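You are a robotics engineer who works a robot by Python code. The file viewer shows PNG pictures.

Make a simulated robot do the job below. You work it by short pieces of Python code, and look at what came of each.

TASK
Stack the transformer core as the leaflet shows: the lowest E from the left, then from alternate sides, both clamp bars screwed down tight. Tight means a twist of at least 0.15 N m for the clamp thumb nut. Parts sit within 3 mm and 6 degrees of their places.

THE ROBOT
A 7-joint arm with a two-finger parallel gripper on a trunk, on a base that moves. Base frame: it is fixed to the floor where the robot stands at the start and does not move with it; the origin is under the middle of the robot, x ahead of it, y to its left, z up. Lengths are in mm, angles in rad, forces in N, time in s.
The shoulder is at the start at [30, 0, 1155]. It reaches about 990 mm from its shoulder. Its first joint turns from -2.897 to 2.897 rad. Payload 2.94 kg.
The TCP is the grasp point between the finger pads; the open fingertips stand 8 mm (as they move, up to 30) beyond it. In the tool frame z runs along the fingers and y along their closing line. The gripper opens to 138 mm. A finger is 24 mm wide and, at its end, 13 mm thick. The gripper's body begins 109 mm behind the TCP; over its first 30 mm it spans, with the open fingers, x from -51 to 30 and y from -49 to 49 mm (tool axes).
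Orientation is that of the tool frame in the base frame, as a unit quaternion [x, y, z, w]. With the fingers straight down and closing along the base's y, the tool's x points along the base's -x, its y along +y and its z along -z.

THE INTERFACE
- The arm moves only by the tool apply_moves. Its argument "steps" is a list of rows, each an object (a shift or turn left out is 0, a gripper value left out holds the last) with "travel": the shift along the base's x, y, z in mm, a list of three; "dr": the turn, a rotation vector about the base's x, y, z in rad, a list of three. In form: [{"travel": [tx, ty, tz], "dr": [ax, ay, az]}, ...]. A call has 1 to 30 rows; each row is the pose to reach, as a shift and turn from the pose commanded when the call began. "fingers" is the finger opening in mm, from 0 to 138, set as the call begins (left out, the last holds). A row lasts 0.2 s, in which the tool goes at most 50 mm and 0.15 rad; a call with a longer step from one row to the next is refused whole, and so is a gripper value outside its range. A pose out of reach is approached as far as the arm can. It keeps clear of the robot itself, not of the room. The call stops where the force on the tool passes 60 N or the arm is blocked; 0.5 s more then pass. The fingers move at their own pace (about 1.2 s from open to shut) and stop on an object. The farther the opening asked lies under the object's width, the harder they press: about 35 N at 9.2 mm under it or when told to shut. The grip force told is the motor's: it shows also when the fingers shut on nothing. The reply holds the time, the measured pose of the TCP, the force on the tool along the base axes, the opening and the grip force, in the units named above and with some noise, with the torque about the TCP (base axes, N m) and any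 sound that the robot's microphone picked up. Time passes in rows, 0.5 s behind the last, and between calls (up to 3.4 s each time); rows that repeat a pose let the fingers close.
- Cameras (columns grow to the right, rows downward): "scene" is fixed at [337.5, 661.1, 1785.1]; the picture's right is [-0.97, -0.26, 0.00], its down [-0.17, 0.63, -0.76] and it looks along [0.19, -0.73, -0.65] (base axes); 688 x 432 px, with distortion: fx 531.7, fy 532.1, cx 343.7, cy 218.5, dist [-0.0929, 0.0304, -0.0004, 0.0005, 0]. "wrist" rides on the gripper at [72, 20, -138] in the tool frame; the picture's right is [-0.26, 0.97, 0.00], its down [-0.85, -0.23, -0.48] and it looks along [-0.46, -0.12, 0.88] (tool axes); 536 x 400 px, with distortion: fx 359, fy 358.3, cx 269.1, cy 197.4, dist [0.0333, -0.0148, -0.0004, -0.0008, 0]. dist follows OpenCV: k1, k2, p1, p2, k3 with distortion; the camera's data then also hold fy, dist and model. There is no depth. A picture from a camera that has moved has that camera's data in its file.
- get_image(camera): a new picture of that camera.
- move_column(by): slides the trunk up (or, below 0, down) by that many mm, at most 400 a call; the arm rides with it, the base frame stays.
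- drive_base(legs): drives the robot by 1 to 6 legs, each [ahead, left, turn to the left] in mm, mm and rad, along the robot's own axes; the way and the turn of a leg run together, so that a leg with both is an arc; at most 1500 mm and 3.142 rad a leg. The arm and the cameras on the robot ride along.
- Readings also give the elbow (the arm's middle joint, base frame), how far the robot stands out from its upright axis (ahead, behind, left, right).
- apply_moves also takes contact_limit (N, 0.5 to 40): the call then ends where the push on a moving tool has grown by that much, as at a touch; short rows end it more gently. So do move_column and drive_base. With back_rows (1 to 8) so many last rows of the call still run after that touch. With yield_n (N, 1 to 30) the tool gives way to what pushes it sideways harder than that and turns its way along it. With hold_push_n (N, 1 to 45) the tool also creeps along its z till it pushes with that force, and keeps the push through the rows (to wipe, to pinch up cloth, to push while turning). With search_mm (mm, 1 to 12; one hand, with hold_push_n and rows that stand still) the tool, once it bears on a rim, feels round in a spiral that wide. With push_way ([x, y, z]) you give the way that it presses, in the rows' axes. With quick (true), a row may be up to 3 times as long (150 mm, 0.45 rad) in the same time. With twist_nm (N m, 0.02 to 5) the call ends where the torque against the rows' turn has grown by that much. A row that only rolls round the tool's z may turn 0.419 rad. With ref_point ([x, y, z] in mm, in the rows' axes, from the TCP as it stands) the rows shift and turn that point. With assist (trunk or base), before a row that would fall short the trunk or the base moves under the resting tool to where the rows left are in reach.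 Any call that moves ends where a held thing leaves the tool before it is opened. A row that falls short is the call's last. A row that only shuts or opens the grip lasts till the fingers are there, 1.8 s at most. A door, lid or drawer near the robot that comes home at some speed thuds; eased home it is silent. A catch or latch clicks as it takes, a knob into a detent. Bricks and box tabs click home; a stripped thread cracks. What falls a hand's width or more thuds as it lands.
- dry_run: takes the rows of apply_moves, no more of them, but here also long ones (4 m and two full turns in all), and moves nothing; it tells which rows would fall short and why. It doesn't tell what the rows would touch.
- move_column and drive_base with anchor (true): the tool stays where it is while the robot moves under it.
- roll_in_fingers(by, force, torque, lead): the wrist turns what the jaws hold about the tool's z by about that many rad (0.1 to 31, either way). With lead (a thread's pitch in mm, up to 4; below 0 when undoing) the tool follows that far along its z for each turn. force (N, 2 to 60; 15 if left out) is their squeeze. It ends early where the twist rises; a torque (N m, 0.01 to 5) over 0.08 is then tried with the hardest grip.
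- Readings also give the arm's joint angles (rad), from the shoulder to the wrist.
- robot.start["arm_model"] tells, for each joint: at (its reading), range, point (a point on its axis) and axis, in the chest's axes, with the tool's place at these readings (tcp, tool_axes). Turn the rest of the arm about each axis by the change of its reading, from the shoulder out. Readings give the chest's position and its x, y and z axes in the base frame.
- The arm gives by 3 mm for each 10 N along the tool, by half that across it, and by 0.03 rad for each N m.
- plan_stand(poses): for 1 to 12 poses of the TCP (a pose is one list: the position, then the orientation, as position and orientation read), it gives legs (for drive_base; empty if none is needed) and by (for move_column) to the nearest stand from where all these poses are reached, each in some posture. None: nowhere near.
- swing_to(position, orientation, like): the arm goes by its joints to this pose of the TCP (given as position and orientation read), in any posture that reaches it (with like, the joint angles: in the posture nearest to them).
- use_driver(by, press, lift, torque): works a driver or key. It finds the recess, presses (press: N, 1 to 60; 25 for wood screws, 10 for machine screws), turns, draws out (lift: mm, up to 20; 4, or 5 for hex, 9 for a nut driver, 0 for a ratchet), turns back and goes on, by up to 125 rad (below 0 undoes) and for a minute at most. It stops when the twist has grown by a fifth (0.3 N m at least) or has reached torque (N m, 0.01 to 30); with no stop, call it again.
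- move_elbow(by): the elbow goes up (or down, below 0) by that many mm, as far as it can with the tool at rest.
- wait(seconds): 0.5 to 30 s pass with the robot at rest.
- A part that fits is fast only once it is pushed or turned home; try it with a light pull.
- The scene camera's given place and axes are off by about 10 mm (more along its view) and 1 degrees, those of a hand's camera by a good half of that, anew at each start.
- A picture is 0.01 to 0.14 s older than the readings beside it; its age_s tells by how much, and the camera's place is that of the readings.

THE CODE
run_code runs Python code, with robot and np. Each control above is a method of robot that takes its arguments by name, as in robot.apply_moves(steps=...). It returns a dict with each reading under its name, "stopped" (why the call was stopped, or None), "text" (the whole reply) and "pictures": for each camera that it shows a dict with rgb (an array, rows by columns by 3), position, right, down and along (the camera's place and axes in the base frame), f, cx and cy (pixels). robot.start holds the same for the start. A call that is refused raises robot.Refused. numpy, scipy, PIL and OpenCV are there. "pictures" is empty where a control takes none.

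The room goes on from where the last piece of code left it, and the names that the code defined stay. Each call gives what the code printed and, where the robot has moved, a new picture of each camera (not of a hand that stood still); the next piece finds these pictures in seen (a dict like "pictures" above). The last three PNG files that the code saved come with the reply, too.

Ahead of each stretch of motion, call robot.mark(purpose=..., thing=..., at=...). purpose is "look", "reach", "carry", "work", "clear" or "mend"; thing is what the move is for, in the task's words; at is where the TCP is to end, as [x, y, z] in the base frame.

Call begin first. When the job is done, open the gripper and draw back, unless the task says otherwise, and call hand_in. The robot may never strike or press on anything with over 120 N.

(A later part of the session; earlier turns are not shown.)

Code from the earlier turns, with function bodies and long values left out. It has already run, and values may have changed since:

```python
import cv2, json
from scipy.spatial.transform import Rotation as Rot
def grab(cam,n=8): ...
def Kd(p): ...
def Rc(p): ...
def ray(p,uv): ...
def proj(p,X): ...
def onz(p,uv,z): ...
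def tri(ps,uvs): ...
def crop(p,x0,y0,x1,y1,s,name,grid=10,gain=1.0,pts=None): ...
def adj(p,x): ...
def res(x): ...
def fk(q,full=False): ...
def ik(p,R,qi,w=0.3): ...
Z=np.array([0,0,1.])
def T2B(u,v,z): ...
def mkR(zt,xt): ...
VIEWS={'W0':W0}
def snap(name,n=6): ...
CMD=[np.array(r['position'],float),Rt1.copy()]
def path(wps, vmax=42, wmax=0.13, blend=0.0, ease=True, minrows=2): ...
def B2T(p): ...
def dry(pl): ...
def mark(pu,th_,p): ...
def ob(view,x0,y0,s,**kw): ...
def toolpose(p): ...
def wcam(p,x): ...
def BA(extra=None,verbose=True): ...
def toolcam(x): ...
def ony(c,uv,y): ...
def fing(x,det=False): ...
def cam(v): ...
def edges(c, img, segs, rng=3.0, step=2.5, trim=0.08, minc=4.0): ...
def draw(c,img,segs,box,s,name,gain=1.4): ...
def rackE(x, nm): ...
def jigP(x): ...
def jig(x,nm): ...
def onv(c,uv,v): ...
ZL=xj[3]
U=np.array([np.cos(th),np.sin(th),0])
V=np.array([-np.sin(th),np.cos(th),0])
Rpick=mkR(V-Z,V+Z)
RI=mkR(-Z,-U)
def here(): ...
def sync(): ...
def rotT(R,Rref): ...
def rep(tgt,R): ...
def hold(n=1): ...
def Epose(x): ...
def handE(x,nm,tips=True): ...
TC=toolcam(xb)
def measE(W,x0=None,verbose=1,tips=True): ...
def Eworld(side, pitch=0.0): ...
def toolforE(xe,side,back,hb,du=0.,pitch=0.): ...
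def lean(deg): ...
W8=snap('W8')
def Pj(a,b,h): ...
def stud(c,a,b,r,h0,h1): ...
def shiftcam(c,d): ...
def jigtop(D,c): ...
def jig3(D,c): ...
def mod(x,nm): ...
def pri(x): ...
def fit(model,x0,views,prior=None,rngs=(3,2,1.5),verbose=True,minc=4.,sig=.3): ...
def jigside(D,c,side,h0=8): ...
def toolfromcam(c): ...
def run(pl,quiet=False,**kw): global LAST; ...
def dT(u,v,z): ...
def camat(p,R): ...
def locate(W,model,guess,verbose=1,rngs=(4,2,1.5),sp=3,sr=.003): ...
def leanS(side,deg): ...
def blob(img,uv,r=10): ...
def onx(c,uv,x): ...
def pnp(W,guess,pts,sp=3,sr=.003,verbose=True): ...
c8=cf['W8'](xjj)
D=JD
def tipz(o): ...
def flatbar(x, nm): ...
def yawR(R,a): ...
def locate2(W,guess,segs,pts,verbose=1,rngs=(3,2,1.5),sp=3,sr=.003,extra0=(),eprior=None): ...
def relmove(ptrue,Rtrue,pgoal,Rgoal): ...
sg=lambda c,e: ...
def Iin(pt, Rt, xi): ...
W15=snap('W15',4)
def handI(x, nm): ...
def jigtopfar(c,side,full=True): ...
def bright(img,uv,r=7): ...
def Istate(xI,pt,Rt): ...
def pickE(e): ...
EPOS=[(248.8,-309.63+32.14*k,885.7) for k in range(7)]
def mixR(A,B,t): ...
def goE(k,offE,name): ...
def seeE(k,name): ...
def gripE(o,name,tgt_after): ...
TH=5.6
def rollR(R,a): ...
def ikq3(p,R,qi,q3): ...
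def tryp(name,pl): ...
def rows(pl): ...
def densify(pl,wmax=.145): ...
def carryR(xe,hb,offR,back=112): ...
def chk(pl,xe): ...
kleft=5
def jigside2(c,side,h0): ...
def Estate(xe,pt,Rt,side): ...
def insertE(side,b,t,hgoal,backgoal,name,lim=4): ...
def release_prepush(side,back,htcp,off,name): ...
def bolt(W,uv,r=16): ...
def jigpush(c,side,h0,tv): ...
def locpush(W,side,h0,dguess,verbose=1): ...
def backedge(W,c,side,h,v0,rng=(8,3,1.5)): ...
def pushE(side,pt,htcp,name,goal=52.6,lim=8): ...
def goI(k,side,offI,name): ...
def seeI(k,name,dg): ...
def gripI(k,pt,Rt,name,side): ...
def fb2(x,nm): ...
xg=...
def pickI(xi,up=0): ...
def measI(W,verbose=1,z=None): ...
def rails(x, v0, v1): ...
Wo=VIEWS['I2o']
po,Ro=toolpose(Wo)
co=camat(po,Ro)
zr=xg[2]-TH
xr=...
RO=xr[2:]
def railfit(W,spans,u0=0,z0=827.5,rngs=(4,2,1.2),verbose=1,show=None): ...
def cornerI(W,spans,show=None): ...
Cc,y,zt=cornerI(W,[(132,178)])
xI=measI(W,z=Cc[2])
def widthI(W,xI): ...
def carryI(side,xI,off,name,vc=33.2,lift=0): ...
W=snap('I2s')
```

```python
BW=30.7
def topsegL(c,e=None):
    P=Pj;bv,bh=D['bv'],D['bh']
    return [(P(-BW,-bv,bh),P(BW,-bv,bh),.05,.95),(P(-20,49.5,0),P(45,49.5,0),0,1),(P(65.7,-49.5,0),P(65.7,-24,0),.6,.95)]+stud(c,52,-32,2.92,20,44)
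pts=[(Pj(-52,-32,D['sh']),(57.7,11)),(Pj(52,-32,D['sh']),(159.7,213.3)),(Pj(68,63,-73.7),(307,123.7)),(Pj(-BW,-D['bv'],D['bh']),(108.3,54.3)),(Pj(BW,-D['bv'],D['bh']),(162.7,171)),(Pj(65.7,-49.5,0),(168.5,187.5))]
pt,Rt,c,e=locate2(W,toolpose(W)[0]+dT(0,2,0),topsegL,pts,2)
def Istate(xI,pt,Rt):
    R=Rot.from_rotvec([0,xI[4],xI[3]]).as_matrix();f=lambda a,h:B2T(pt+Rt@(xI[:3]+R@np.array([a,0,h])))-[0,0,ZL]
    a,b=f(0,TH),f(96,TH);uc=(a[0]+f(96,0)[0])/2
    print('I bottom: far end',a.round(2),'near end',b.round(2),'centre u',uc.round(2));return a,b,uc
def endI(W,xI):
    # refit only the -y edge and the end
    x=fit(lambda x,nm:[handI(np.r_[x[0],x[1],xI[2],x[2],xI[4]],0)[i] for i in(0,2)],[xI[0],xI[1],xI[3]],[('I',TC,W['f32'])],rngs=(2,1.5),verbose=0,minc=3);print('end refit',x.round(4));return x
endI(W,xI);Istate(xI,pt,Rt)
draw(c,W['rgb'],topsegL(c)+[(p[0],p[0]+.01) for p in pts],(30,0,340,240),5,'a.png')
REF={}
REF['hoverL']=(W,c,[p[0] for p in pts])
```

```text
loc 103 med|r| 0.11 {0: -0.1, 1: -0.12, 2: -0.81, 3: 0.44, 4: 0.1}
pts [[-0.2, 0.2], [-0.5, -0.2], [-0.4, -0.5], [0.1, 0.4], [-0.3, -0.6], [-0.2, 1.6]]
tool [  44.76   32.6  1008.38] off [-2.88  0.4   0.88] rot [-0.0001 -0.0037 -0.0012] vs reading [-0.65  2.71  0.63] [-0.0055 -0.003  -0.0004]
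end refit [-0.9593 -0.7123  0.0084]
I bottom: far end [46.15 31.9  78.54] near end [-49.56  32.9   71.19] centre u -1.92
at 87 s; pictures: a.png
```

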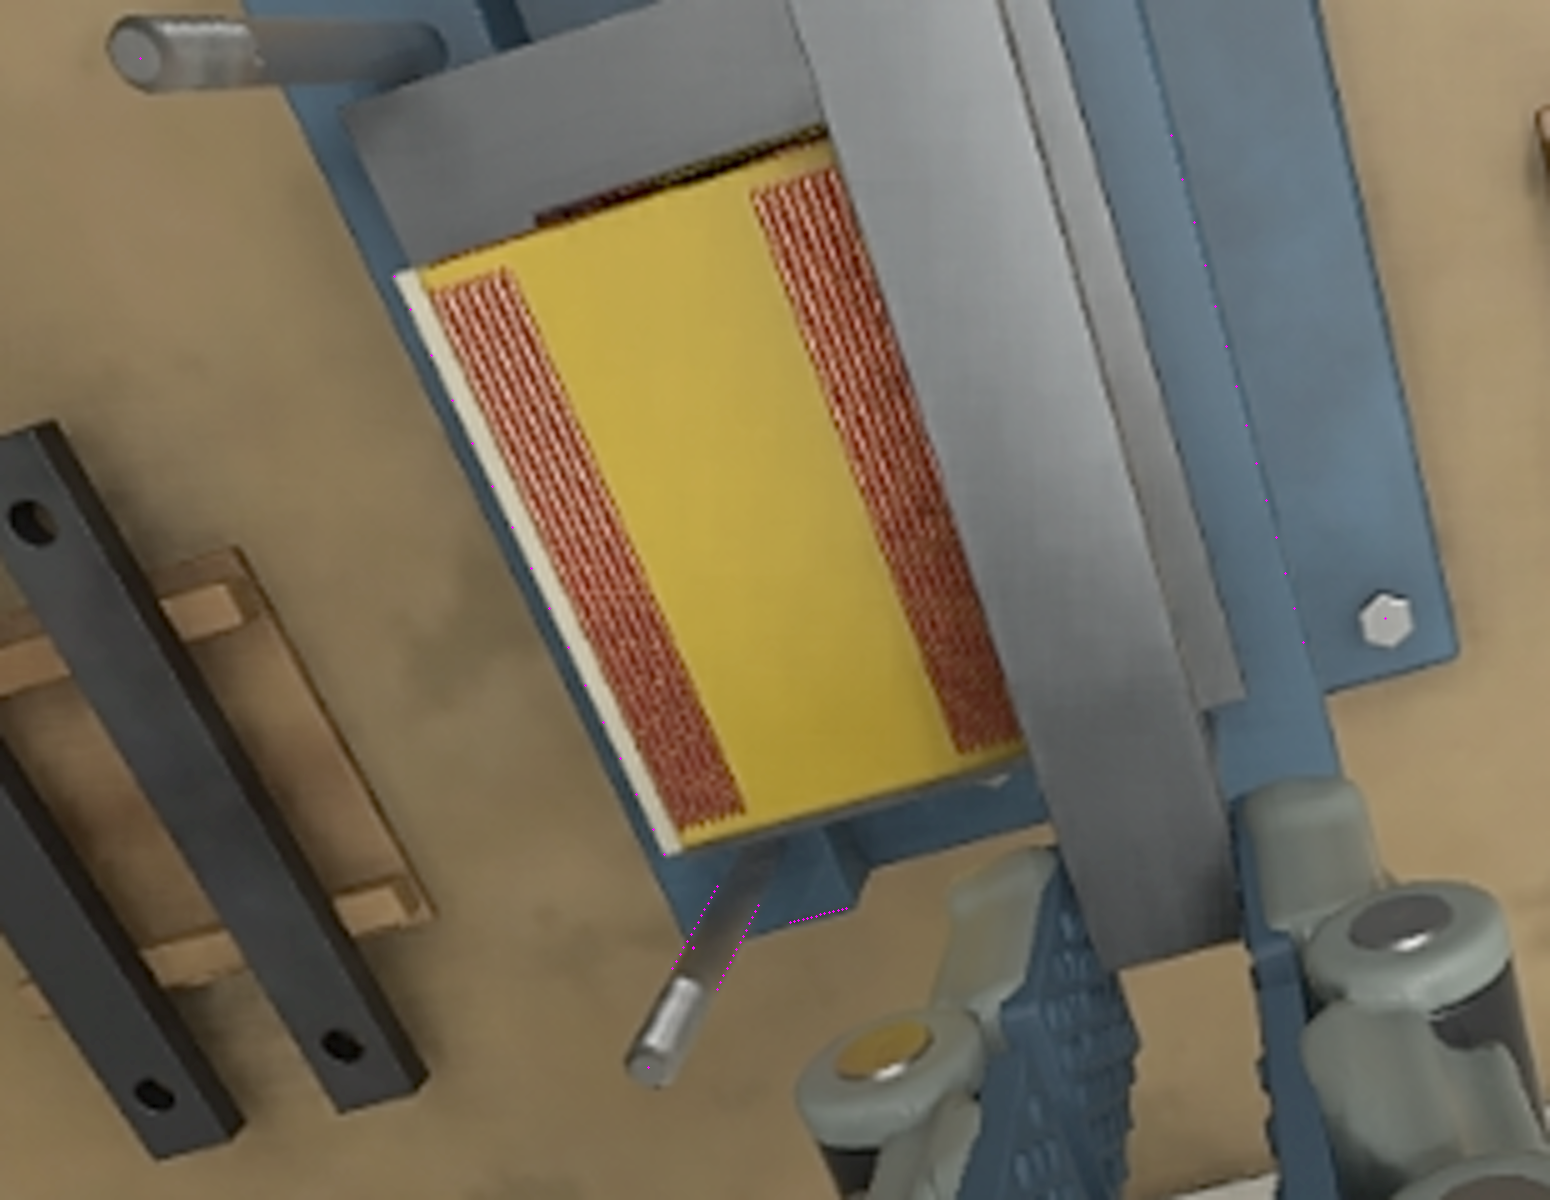

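```python
def lowerI(side,xI,pt,Rt,layer,name,vc=33.3,ub=.2,gap=.9):
    a,b,uc=Istate(xI,pt,Rt);yw=-np.arctan2(a[1]-b[1],a[0]-b[0]);du=-uc+ub;dv=side*vc-a[1];dz=ZL+layer*TH+31.3+gap-pt[2]
    p0=CMD[0].copy();R0=yawR(CMD[1],yw*.85);print('corr',round(du,2),round(dv,2),round(yw,4),round(dz,1))
    n=int(np.ceil((-dz-3-17)/4.8));zs=[-1.5,-4,-7,-10,-13.5]+list(np.linspace(-17,dz+3,n+1))+[dz+1,dz]
    pl=[(p0+dT(du,dv,z),R0) for z in zs];mark('carry',name,pl[-1][0]);return run(pl,contact_limit=3)
xI[[0,1,3]]=[-.95,-.6,.007];dv_=pt-toolpose(W)[0]
r=lowerI(1,xI,pt,Rt,2,'I lamination 2');W=snap('I2t')
crop(W,0,0,536,400,3,'a.png',gain=1.4,grid=20)
```

```text
I bottom: far end [46.05 31.77 78.54] near end [-49.67  32.89  71.19] centre u -2.02
corr 2.22 1.53 0.0117 -64.1
t 91.4 stop stopped in row 18: the force on the tool changed by as much as was asked; the commanded pose now lies on the row's line, as far along as the tool got cmd [ 51.3  35.2 944.5] read-cmd [-3.  -1.2  0.6] F [ 1.1 -0.6 -0.4] tq [0.01, -0.02, -0.02] open 16.2 30.1 q [-1.03, 0.67, -0.72, 1.8, 0.56, 0.88, 0.05]
["stopped in row 18: the force on the tool changed by as much as was asked; the commanded pose now lies on the row's line, as far along as the tool got"]
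at 91 s; pictures: scene, wrist, a.png
```

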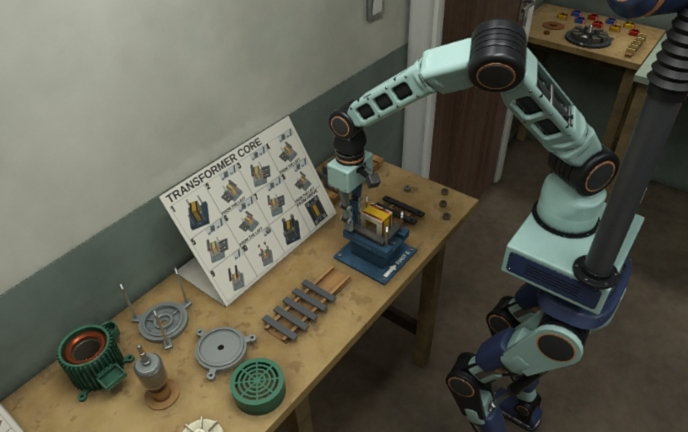

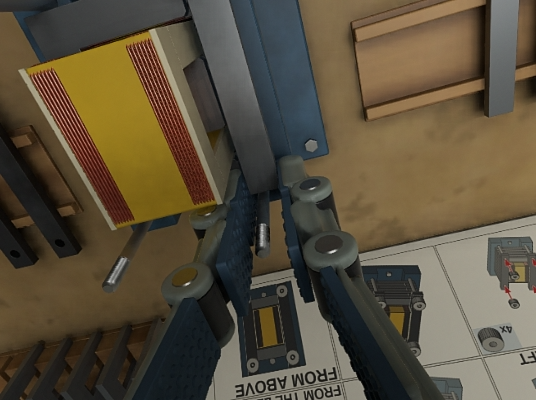

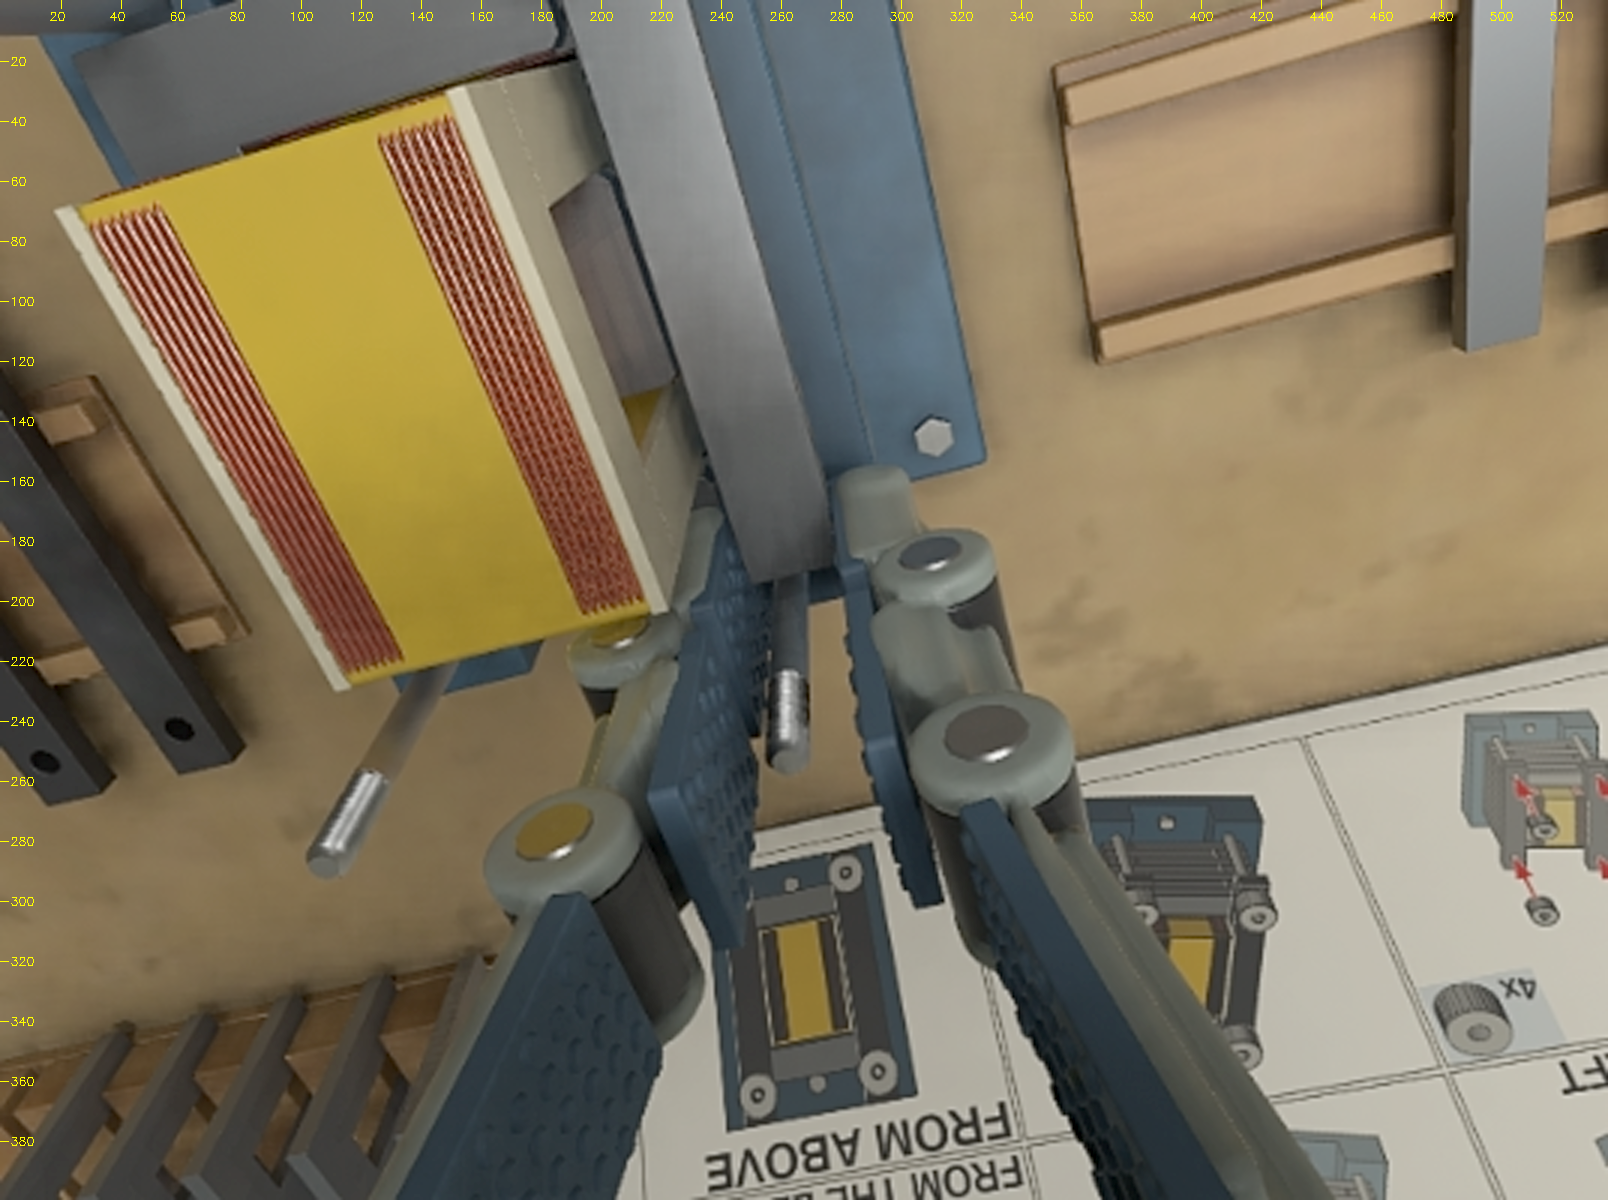

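```python
def lowsegL(c,e=None):
    P=Pj;bv,bh=D['bv'],D['bh']
    return [(P(-BW,-bv,bh),P(BW,-bv,bh),.05,.95),(P(-BW,bv,bh),P(BW,bv,bh),.05,.95),(P(-20,49.5,0),P(40,49.5,0),0,1)]+stud(c,52,-32,2.92,20,44)+stud(c,52,32,2.92,25,44)
pts=[(Pj(52,32,D['sh']),(262.3,253.8)),(Pj(52,-32,D['sh']),(107.7,288.3)),(Pj(68,63,-73.7),(311,145.8)),(Pj(-BW,-D['bv'],D['bh']),(17.3,70)),(Pj(BW,-D['bv'],D['bh']),(111,230.3)),(Pj(BW,D['bv'],D['bh']),(222.7,203.3)),(Pj(-BW,D['bv'],D['bh']),(154.3,28.5))]
pt,Rt,c,e=locate2(W,toolpose(W)[0]+dv_,lowsegL,pts,2);print('h tcp',pt[2]-ZL)
x=endI(W,xI);Istate(xI,pt,Rt);REF['lowL']=(W,c,[p[0] for p in pts])
print('E2 tips',B2T(onz(c,[(186.3,9),(224.7,123),(202.7,60)],ZL+2*TH)).round(2).tolist())
```

```text
loc 223 med|r| 0.1 {0: 0.11, 1: -0.04, 2: -0.02, 3: 0.07, 4: -0.48, 5: -0.08, 6: 0.05}
pts [[-0.7, -0.4], [0.1, 0.1], [-0.1, -0.1], [0.4, 0.1], [0.4, 0.0], [-0.2, -0.1], [0.3, -0.2]]
tool [ 47.76  34.84 944.53] off [-3.56 -0.31  0.03] rot [-0.     -0.0044  0.0063] vs reading [-1.33  1.99 -0.23] [-0.0046  0.0016 -0.0015]
h tcp 43.5975114473531
end refit [-0.9271 -0.6407  0.0046]
I bottom: far end [49.08 34.02 14.69] near end [-46.64  34.42   7.27] centre u 1.0
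E2 tips [[-34.84, 24.44, 912.13], [13.67, 24.2, 912.13], [-15.02, 24.01, 912.13]]
at 91 s; pictures: none, as the robot has not moved
```

```python
def track(key,W,dguess,r=9,s=14):
    W0_,c0,Xs=REF[key];c1=camat(toolpose(W)[0]+dguess,toolpose(W)[1]);out=[]
    for X in Xs:
        a=proj(c0,X)[0];b=proj(c1,X)[0]
        if min(a[0],a[1],b[0],b[1])<r+1: continue
        t=cv2.getRectSubPix(W0_['f32'].astype(np.float32),(2*r+1,2*r+1),(float(a[0]),float(a[1])));im=cv2.getRectSubPix(W['f32'].astype(np.float32),(2*(r+s)+1,2*(r+s)+1),(float(b[0]),float(b[1])))
        m=cv2.matchTemplate(im,t,cv2.TM_CCOEFF_NORMED);j,i=np.unravel_index(m.argmax(),m.shape)
        if m.max()<.8 or not(0<i<2*s and 0<j<2*s): print('lost',B2T(X).round(),round(float(m.max()),2));continue
        di=.5*(m[j,i-1]-m[j,i+1])/(m[j,i-1]-2*m[j,i]+m[j,i+1]);dj=.5*(m[j-1,i]-m[j+1,i])/(m[j-1,i]-2*m[j,i]+m[j+1,i])
        out.append((X,b+[i+di-s,j+dj-s]))
    return out
def Irest(W,c,side,layer,v0=33.5):
    mdl=lambda y,nm:[s[:2]+t for s,t in zip(flatbar(np.r_[y[0],y[1],ZL+layer*TH,y[2],96,15.65],0),[(.2,.85),(.2,.85),None,(.15,.5)]) if t]
    y=fit(mdl,[0,side*v0,0],[('I',c,W['f32'])],rngs=(5,2,1.5),minc=3,verbose=2);print('I rests at',y.round(3));return y,mdl(y,0)
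mark('clear','I lamination 2',CMD[0]+dT(36,0,32))
run([(CMD[0]+.7*Z,CMD[1])],fingers=23);W=snap('I2u');dv_=pt-toolpose(VIEWS['I2t'])[0]
pt,Rt,c,e=locate2(W,toolpose(W)[0]+dv_,lowsegL,track('lowL',W,dv_),1)
y,sg=Irest(W,c,1,2,34.2);draw(c,W['rgb'],sg,(150,0,350,230),5,'a.png',gain=1.7)
```

```text
t 92.0 stop None cmd [ 51.3  35.2 945.2] read-cmd [-3.6 -1.7  1.6] F [ 0.1 -0.1  0.8] tq [-0.01, 0.01, 0.01] open 22.9 0.1 q [-1.03, 0.67, -0.72, 1.8, 0.56, 0.88, 0.06]
loc 222 med|r| 0.06 
pts [[-0.0, -0.1], [-0.1, 0.1], [-0.1, -0.1], [0.1, 0.2], [0.1, -0.2], [-0.2, -0.2], [0.1, 0.0]]
tool [ 47.73  35.14 945.21] off [-3.59 -0.01  0.01] rot [-0.     -0.0045  0.0063] vs reading [-1.21  1.98 -0.69] [-0.0056  0.001  -0.0013]
I 120 med|r| 0.16 {0: -0.16, 1: 0.14, 2: 0.0}
I rests at [ 1.323 34.229  0.   ]
at 92 s; pictures: scene, wrist, a.png
```

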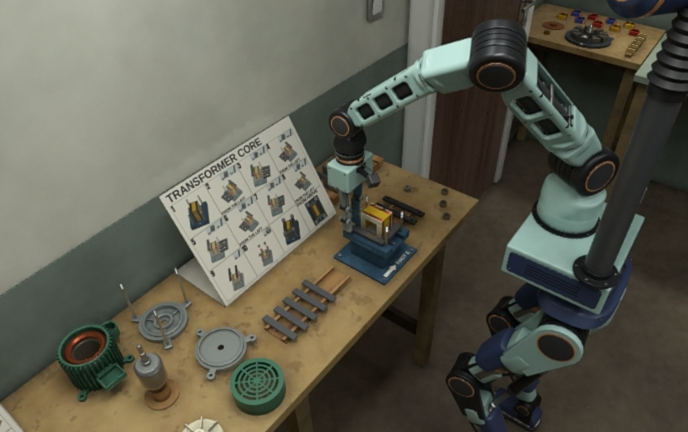

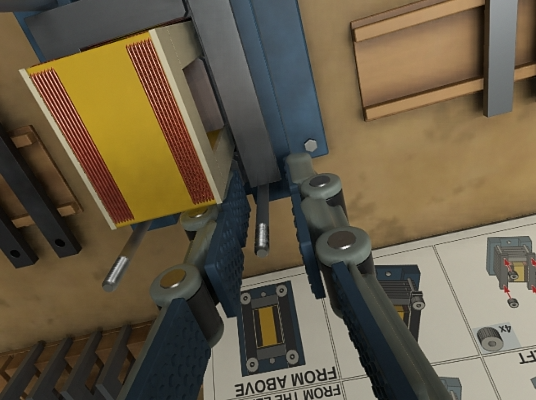

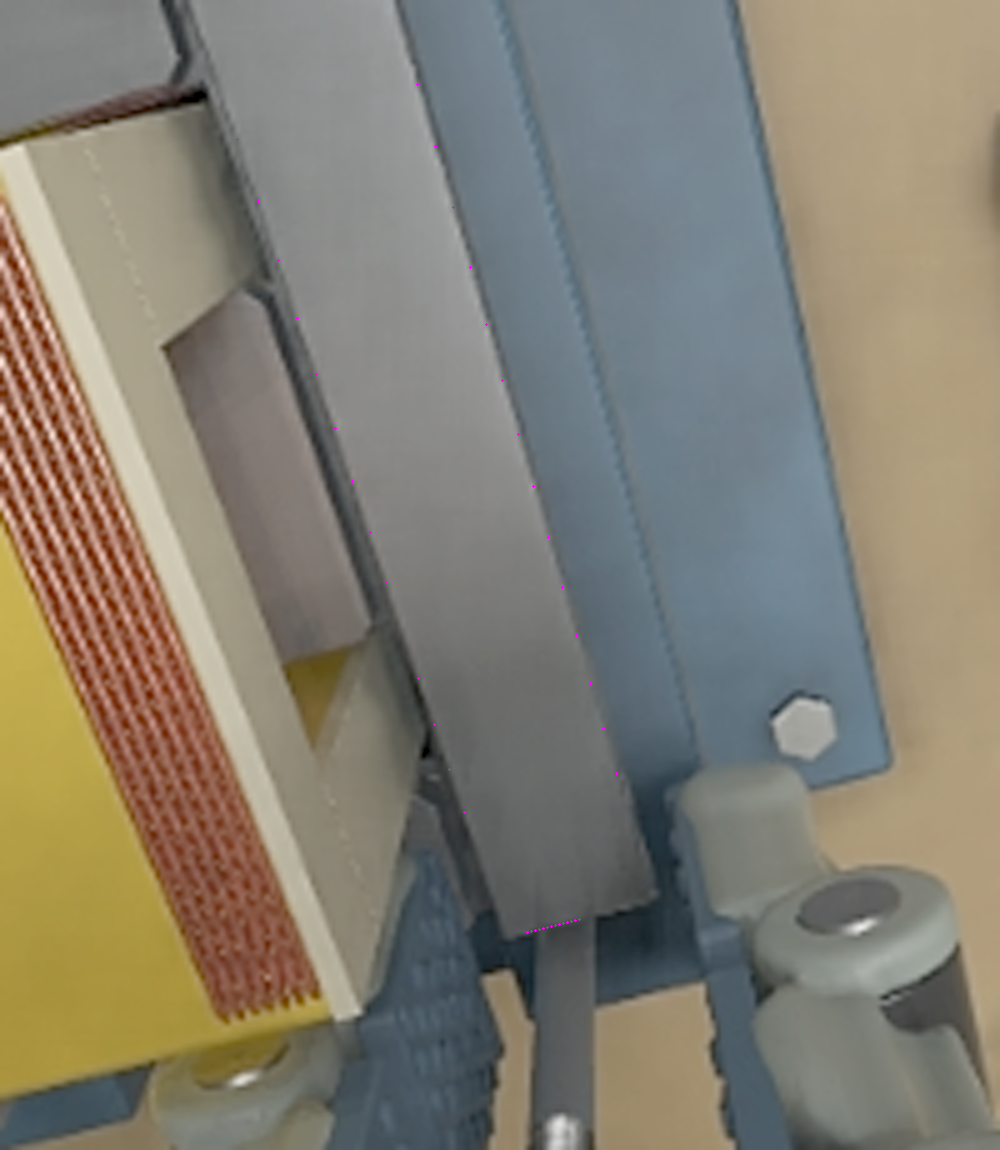

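```python
BIAS=dict(E=dT(-1.1,1.2,-.2),L=dT(1.2,3,-2.4),R=dT(.5,-1.5,-2.7),pL=dT(1.2,2.5,-1),pR=dT(.4,-.3,-1.4),I=dT(0,1,-.6),hL=dT(-.7,2.7,.6),hR=dT(.5,1.1,.9))
def goE(k,name,prev):
    sync();p0=CMD[0].copy();R0=CMD[1].copy();t0=B2T(p0);tgt=pickE(EPOS[k])-BIAS['E'];tt=B2T(tgt)
    mark('clear',prev,p0+dT(36,0,32))
    run([(p0+dT(0,0,5),R0),(p0+dT(14,0,15),R0),(p0+dT(36,0,32),R0)],quiet=True)
    vv=min(tt[1]-8,-175)
    wps=[(T2B(118,min(t0[1],0)-55,1010),mixR(R0,Rpick,.3)),(T2B(200,vv,985),mixR(R0,Rpick,.85)),(tgt+dT(0,-8,32),Rpick),(tgt,Rpick)]
    pl=path(wps,blend=1);mark('reach',name,tgt);run(pl,fingers=112)
goE(2,'E lamination 3','I lamination 2');o=seeE(2,'E3a')
```

```text
t 96.7 stop None cmd [ 249.9 -261.4  891.6] read-cmd [-0.7 -0.3  1.4] F [-1.  -0.4 -0.4] tq [0.02, -0.02, 0.01] open 111.6 0.0 q [0.2, 1.35, -0.56, 0.77, 1.22, 1.64, 0.85]
E3a 158 med|r| 0.06 
E in tool [ 7.5   0.54 14.42] yaw 0.0004 E by reading [ 249.62 -246.48  886.46] tool rot [-0.0032 -0.0007  0.0029]
at 97 s; pictures: scene, wrist, a.png
```

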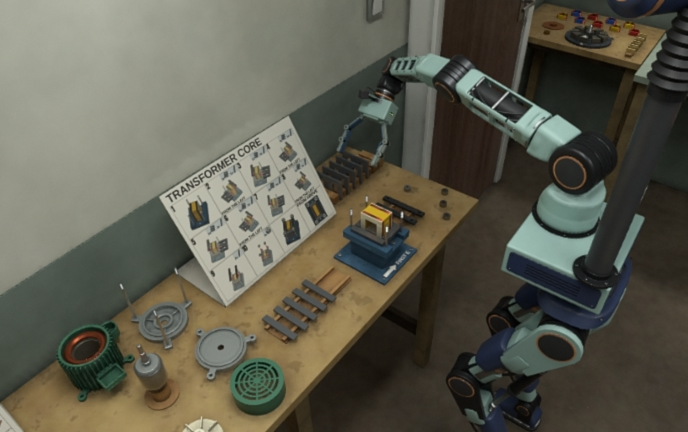

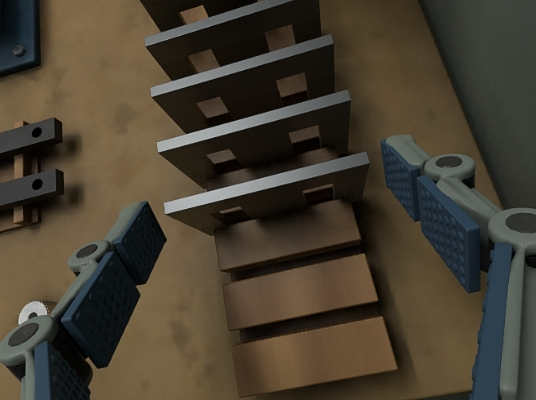

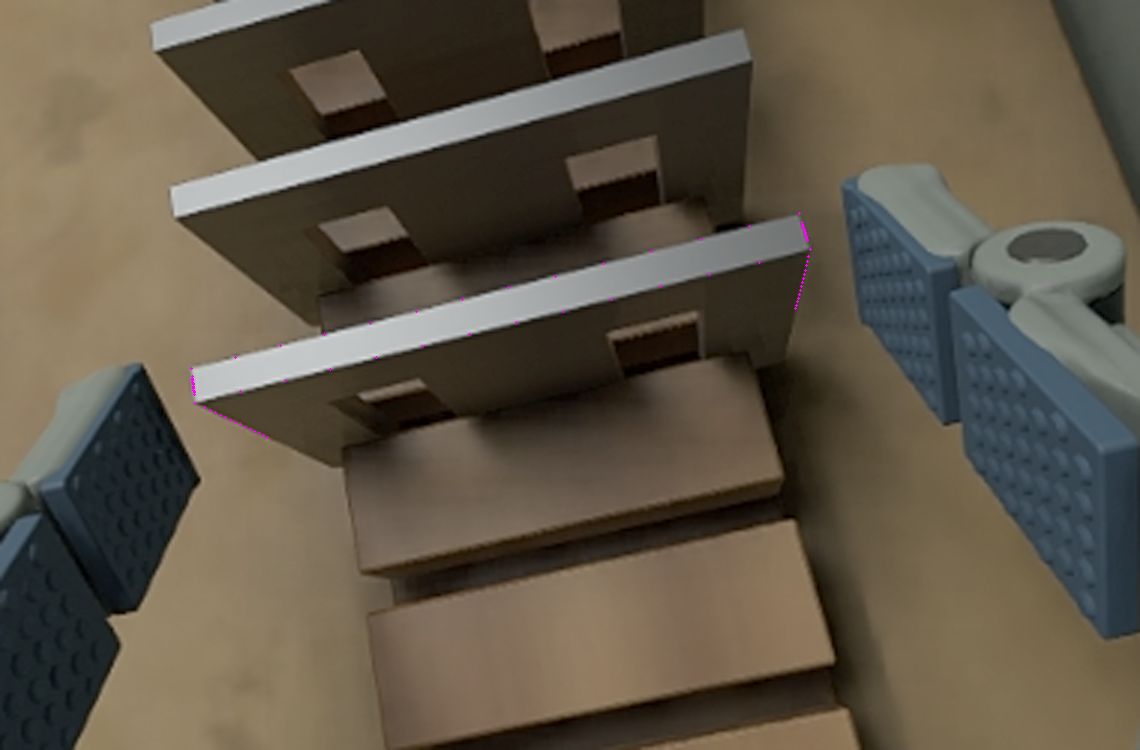

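```python
def carryL(xe,hb,off,back=111):
    tgt,Rt=toolforE(xe,1,back,hb);tgt=tgt-off;v0=B2T(CMD[0])[1]
    wps=[(T2B(226,v0-4,972),lean(-44)),(T2B(115,min(-150,v0*.6),1040),lean(-22)),(T2B(25,0,1046),lean(15)),(T2B(0,126,990),lean(41)),(tgt,Rt)]
    return path(wps,blend=1),tgt
def takeE(o,name,side,layer):
    global kleft
    gripE(o,name,T2B(0,side*110,930));kleft=7-layer
    W=snap(name+'b');xe=measE(W,np.r_[o[0],-.3,o[2],0,0,0]);print(xe.round(4))
    hb=(layer-1)*TH+3.2
    pl,tgt=(carryL(xe,hb,BIAS['L']) if side>0 else carryR(xe,hb,BIAS['R']+dT(0,-1,1)));chk(pl,xe);dry(pl)
    mark('carry',name,tgt);run(pl);return xe,snap(name+'c')
xe,W=takeE(o,'E lamination 3',1,3)
def aimE(W,xe,side,layer,bias,h0=None):
    g=toolpose(W)[0]+bias;c=camat(g,toolpose(W)[1]);pts=[];h0=h0 or layer*TH+4
    for a in(-68,68):
        X=Pj(a,side*63,-73.7);uv=bolt(W,proj(c,X)[0])
        if uv is not None: pts.append((X,uv))
    print('bolts',[p[1].round(1).tolist() for p in pts])
    pt,Rt,c,e=locate2(W,g,lambda c,e:jigside2(c,side,h0),[],2,rngs=(5,3,1.5),sp=2.5)
    if pts: print('bolt res',(proj(c,[p[0] for p in pts])-np.array([p[1] for p in pts])).round(1).tolist())
    b,t=Estate(xe,pt,Rt,side);x2=measE(W,xe,verbose=0);b2,t2=Estate(x2,pt,Rt,side)
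    draw(c,W['rgb'],jigside2(c,side,h0),(130,20,430,350),4,'a.png',gain=1.7);return pt,Rt,c,(b+b2)/2,(t+t2)/2
pt,Rt,c,b,t=aimE(W,xe,1,3,BIAS['L'])
```

```text
t 97.4 stop None cmd [ 249.9 -261.4  891.6] read-cmd [-0.5 -0.4  1.8] F [ 1.2 -0.3  0.6] tq [-0.02, 0.03, 0.0] open 96.2 33.9 q [0.2, 1.35, -0.56, 0.77, 1.22, 1.64, 0.85]
['mean force: [0.18, 0.18, 0.46]']
t 98.6 stop None cmd [ 249.9 -261.4  923.6] read-cmd [-1.1  1.5  1.4] F [ 0.6  0.8 -1.5] tq [-0.02, -0.01, -0.04] open 96.2 34.1 q [0.18, 1.3, -0.6, 0.79, 1.24, 1.68, 0.86]
E 235 med|r| 0.08 
[ 7.3812e+00 -3.8170e-01  1.5086e+01  1.1000e-03  1.5000e-03  5.2000e-03]
clear of jig 9.0 of rack 37.9
every row is in reach
t 102.6 stop None cmd [-8.000e-01  1.134e+02  9.365e+02] read-cmd [-2.4  0.2  0.8] F [ 0.4 -0.3 -2.3] tq [0.06, -0.01, 0.01] open 96.2 33.6 q [-1.4, 1.3, -1.05, 1.16, 0.39, 1.6, 2.09]
bolts [[356.4, 46.6]]
loc 205 med|r| 0.16 {0: -0.34, 1: 0.19, 2: 0.08, 3: -0.15, 4: -0.21, 5: -0.05, 6: 0.29, 7: 0.07, 8: 0.37, 9: -0.02, 10: -0.04, 11: 0.98}
tool [ -1.95 116.89 935.12] off [-1.19  3.47 -1.37] rot [0.0018 0.0044 0.0011] vs reading [-0.24  3.36 -2.15] [ 0.0007  0.0015 -0.0036]
bolt res [[0.1, -0.7]]
E back [ -2.46 111.5   15.42] tip [-2.4  47.5  15.31] tip corners h 15.1 15.52 rot [0.0018 0.0044 0.0011]
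E back [ -2.3  111.46  15.32] tip [-2.46 47.46 15.62] tip corners h 15.35 15.89 rot [-0.0047  0.0057 -0.0025]
at 103 s; pictures: scene, wrist, a.png
```

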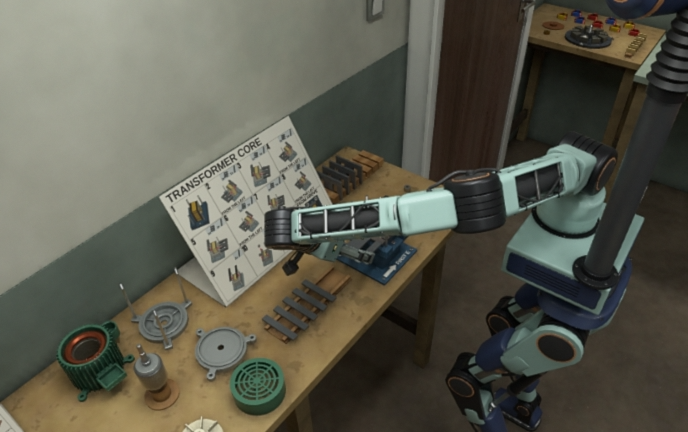

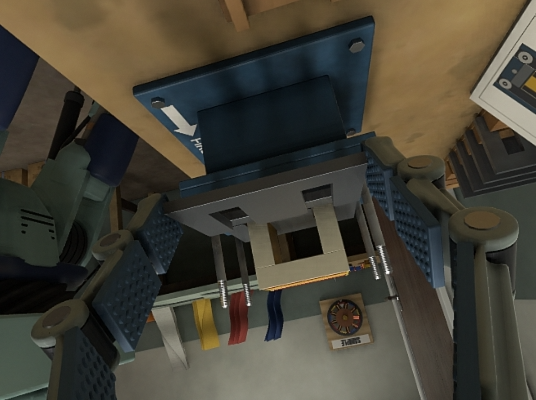

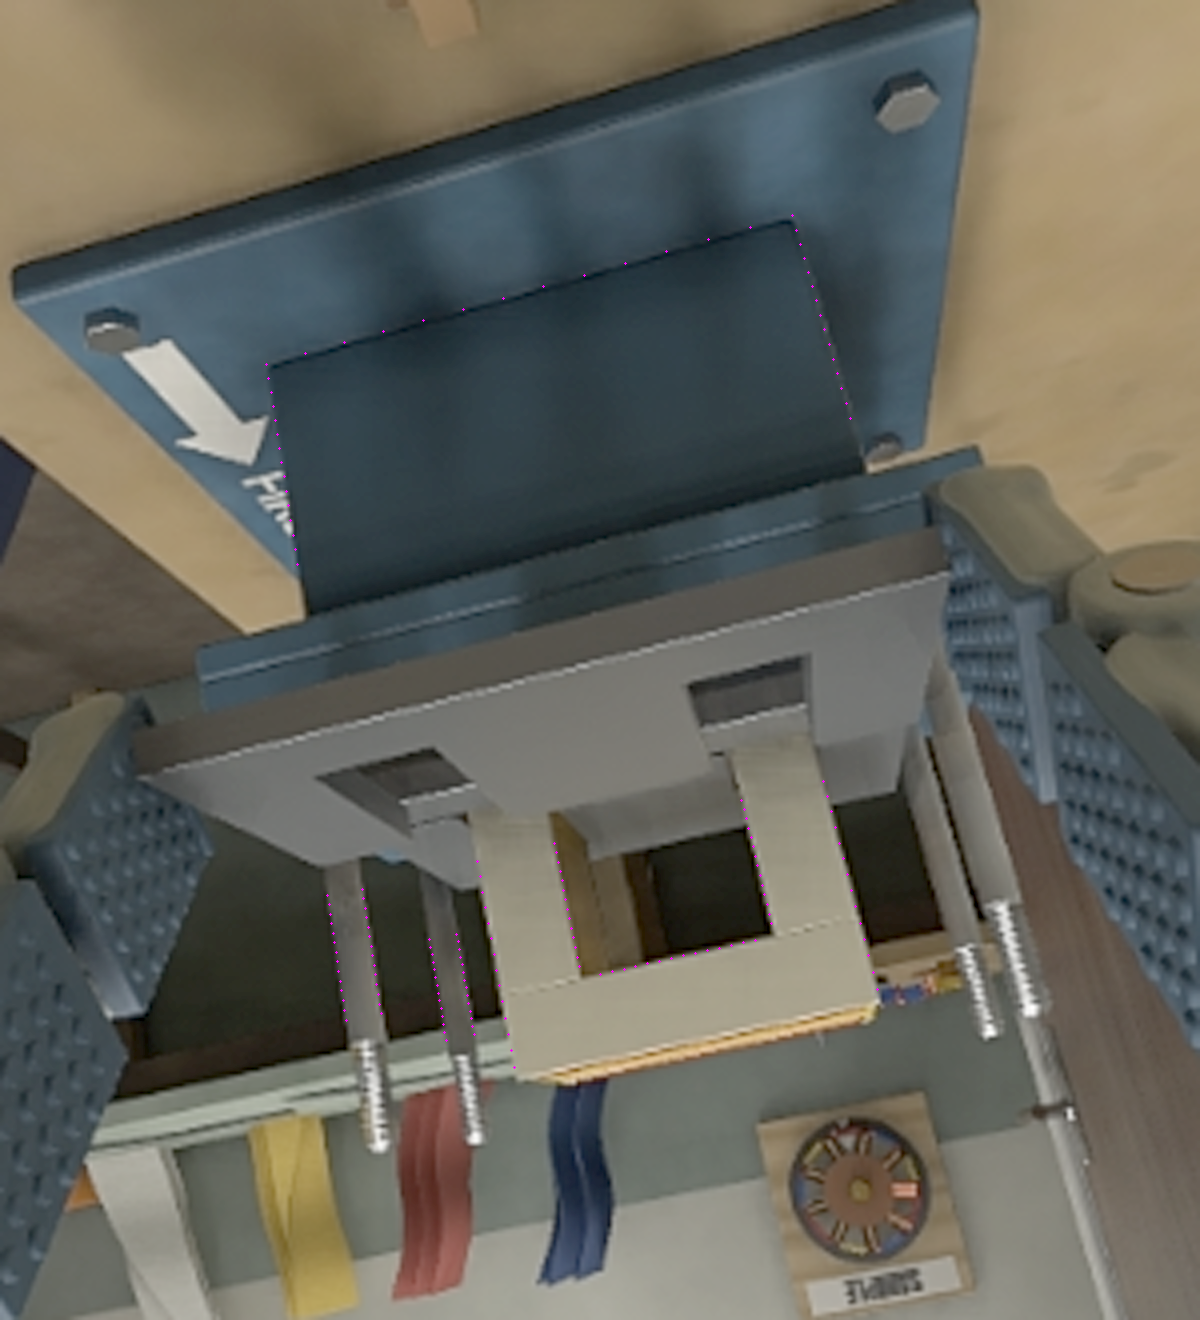

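```python
def afterinsert(name,xe,side,layer,dv):
    W=snap(name);h0=layer*TH+5
    pt,Rt,c,e=locate2(W,toolpose(W)[0]+dv,lambda c,e:jigside2(c,side,h0),[],1);b,t=Estate(xe,pt,Rt,side)
    draw(c,W['rgb'],jigside2(c,side,h0),(120,20,440,360),3,'a.png',gain=1.7);return pt,Rt,b,t
dv_=pt-toolpose(W)[0]
r=insertE(1,b,t,2*TH+1.6,60,'E lamination 3');pt,Rt,b,t=afterinsert('E3d',xe,1,3,dv_)
```

```text
t 104.2 stop stopped in row 6: the force on the tool changed by as much as was asked; the commanded pose now lies on the row's line, as far along as the tool got cmd [  2.2  96.7 933.7] read-cmd [-0.7  0.9 -0.3] F [-0.6 -1.   0.9] tq [-0.06, -0.08, 0.03] open 96.2 34.2 q [-1.41, 1.29, -1.06, 1.22, 0.38, 1.56, 2.07]
["stopped in row 6: the force on the tool changed by as much as was asked; the commanded pose now lies on the row's line, as far along as the tool got"]
loc 214 med|r| 0.15 
tool [  1.79 101.09 932.15] off [-0.41  4.44 -1.51] rot [ 0.0008 -0.0003  0.0001] vs reading [ 0.54  4.34 -2.29] [ 0.0002  0.0019 -0.0034]
E back [ 1.36 95.68 12.45] tip [ 1.36 31.68 12.4 ] tip corners h 12.42 12.39 rot [ 0.0008 -0.0003  0.0001]
at 104 s; pictures: scene, wrist, a.png
```

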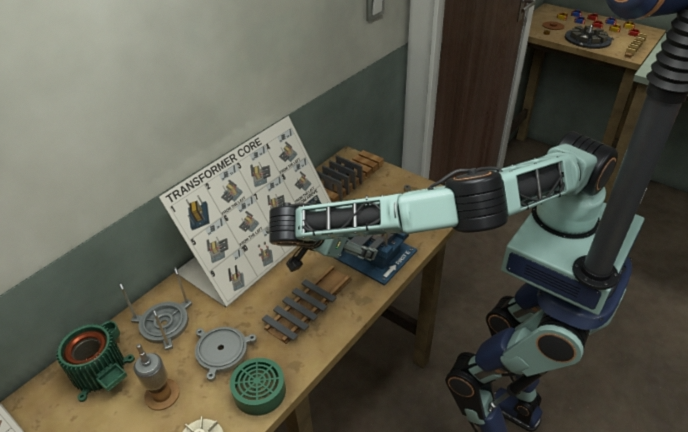

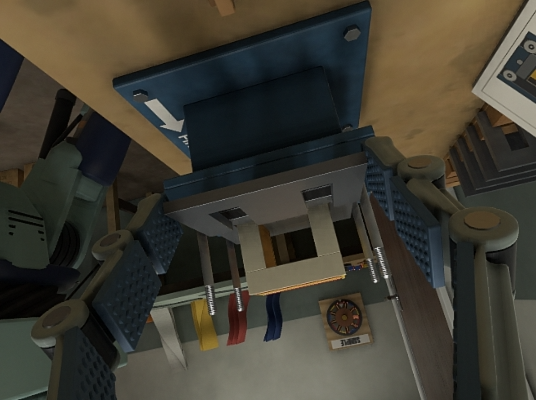

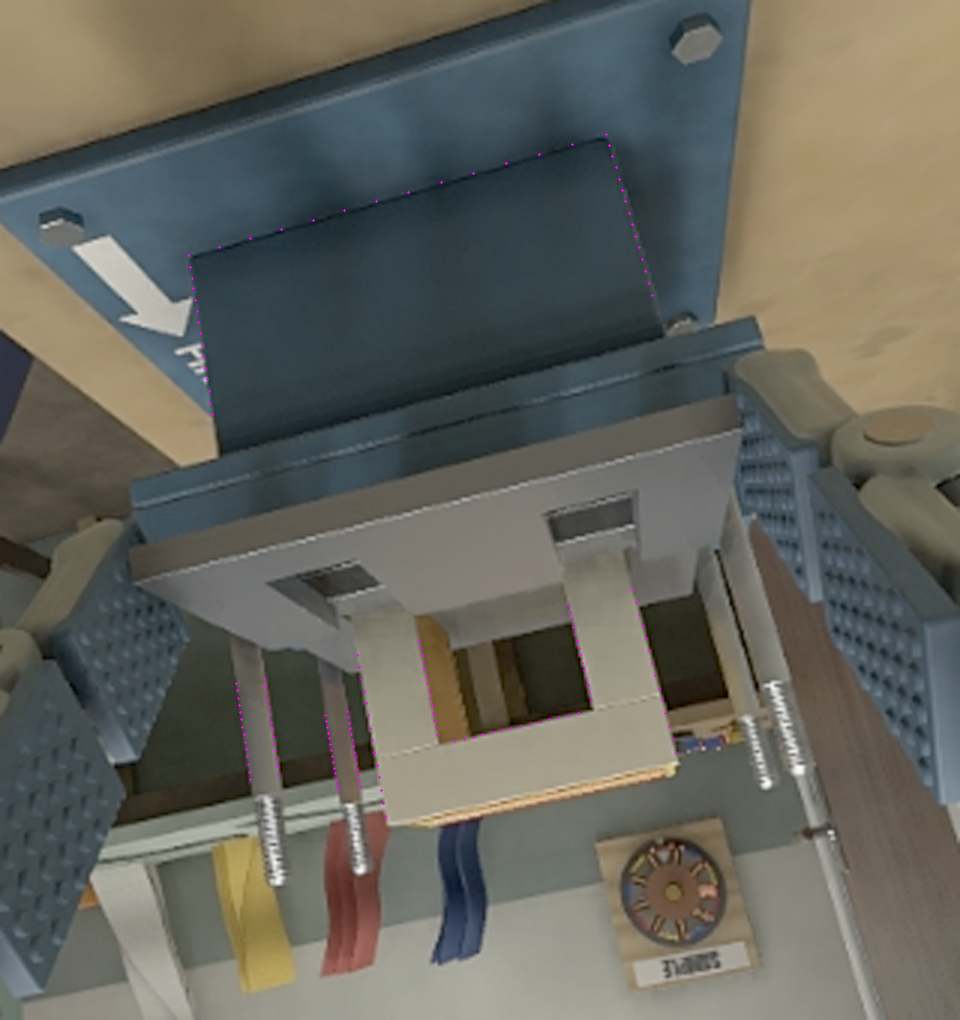

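```python
def stacktop(W,c,side,h,vfar):
    x=fit(lambda x,nm:[(Pj(-side*4,-side*vfar,x[0]),Pj(side*13,-side*vfar,x[0]),0,1)],[h],[('top',c,W['f32'])],rngs=(2.5,1.5),verbose=0,minc=3);return x[0].round(2)
cd=camat(pt,Rt)
print('two layers, now',stacktop(VIEWS['E3d'],cd,1,11.6,40),'before',stacktop(VIEWS['E3c'],c,1,11.6,40))
Wc=VIEWS['E2c'];_,_,c2c,_=locate2(Wc,toolpose(Wc)[0]+BIAS['R'],lambda c,e:jigside2(c,-1,12),[],0);print('one layer',stacktop(Wc,c2c,-1,5.8,39.5))
print('ledge',stacktop(W8,c8,1,0,49.5))
crop(VIEWS['E3d'],190,170,400,260,8,'a.png',gain=1.8,pts=proj(cd,[Pj(a,-40,12) for a in(-4,13,40)]+[Pj(a,42.2,h) for a in(-27,27) for h in(6,12)]))
```

```text
Traceback (most recent call last):
  File "code77", line 5, in <module>
    print('two layers, now',stacktop(VIEWS['E3d'],cd,1,11.6,40),'before',stacktop(VIEWS['E3c'],c,1,11.6,40))
                                                                                  ~~~~~^^^^^^^
KeyError: 'E3c'
at 104 s; pictures: none, as the robot has not moved
```

```python
print('two layers, now',stacktop(VIEWS['E3d'],cd,1,11.6,40),'before',stacktop(VIEWS['E lamination 3c'],c,1,11.6,40))
Wc=VIEWS['E2c'];_,_,c2c,_=locate2(Wc,toolpose(Wc)[0]+BIAS['R'],lambda c,e:jigside2(c,-1,12),[],0);print('one layer',stacktop(Wc,c2c,-1,5.8,39.5))
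print('ledge',stacktop(W8,c8,1,0,49.5))
crop(VIEWS['E3d'],190,170,400,260,8,'a.png',gain=1.8,pts=proj(cd,[Pj(a,-40,12) for a in(-4,13,40)]+[Pj(a,42.2,h) for a in(-27,27) for h in(6,12)]))
```

```text
two layers, now 12.67 before 12.51
one layer 6.35
ledge 0.16
at 104 s; pictures: a.png
```

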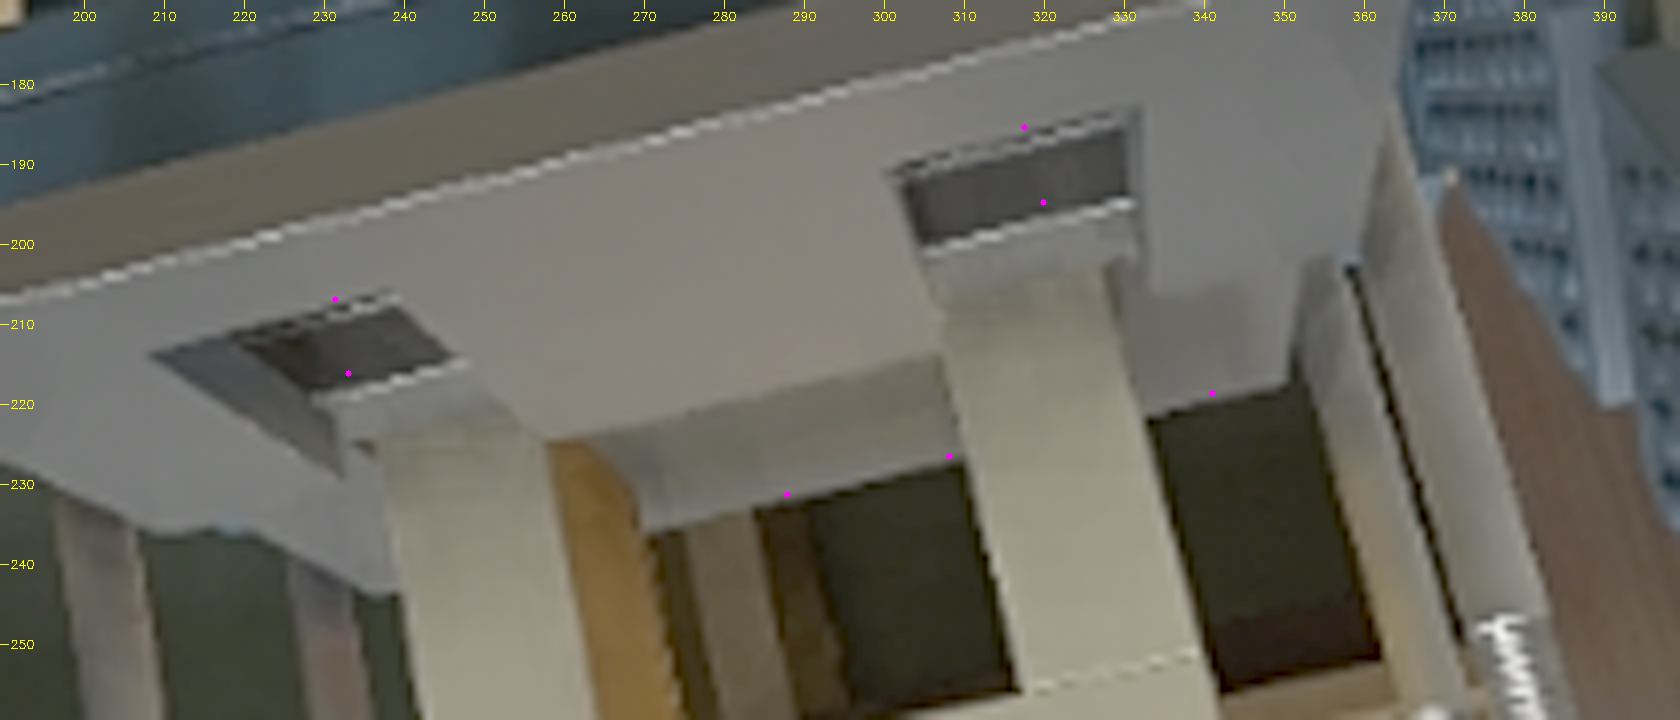

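```python
TH=6.0
def hstack(layer): return .5+6.03*(layer-1)   # top of the layers below, as the side view reads it
dv_=pt-toolpose(VIEWS['E3d'])[0]
p0=CMD[0].copy();R0=CMD[1].copy();L=abs(b[1])-60.5
pl=[(p0+dT(-1.2,0,1.7),R0)]+[(p0+dT(-1.2,-d,1.7),R0) for d in np.linspace(3,L,9)]
mark('carry','E lamination 3',pl[-1][0]);r=run(pl,contact_limit=5);pt,Rt,b,t=afterinsert('E3e',xe,1,3,dv_)
print(measE(VIEWS['E3e'],xe,tips=False).round(4),xe.round(4))
```

```text
t 106.7 stop None cmd [  1.   61.5 935.4] read-cmd [-3.   0.8 -0.4] F [ 0.8 -0.  -2.4] tq [0.1, -0.02, 0.02] open 96.2 34.1 q [-1.44, 1.25, -1.07, 1.37, 0.37, 1.46, 2.02]
loc 242 med|r| 0.15 
tool [-1.2000e-01  6.6100e+01  9.3292e+02] off [-1.11  4.63 -2.44] rot [0.0056 0.0046 0.0009] vs reading [ 0.99  3.53 -4.07] [ 0.0019  0.0013 -0.0033]
E back [-0.63 60.78 13.2 ] tip [-0.58 -3.22 12.84] tip corners h 12.62 13.06 rot [0.0056 0.0046 0.0009]
E 209 med|r| 0.13 
[ 7.46180e+00 -1.94600e-01  1.53532e+01  1.59000e-02  3.00000e-04
  6.00000e-04] [ 7.3812e+00 -3.8170e-01  1.5086e+01  1.1000e-03  1.5000e-03  5.2000e-03]
at 107 s; pictures: scene, wrist, a.png
```

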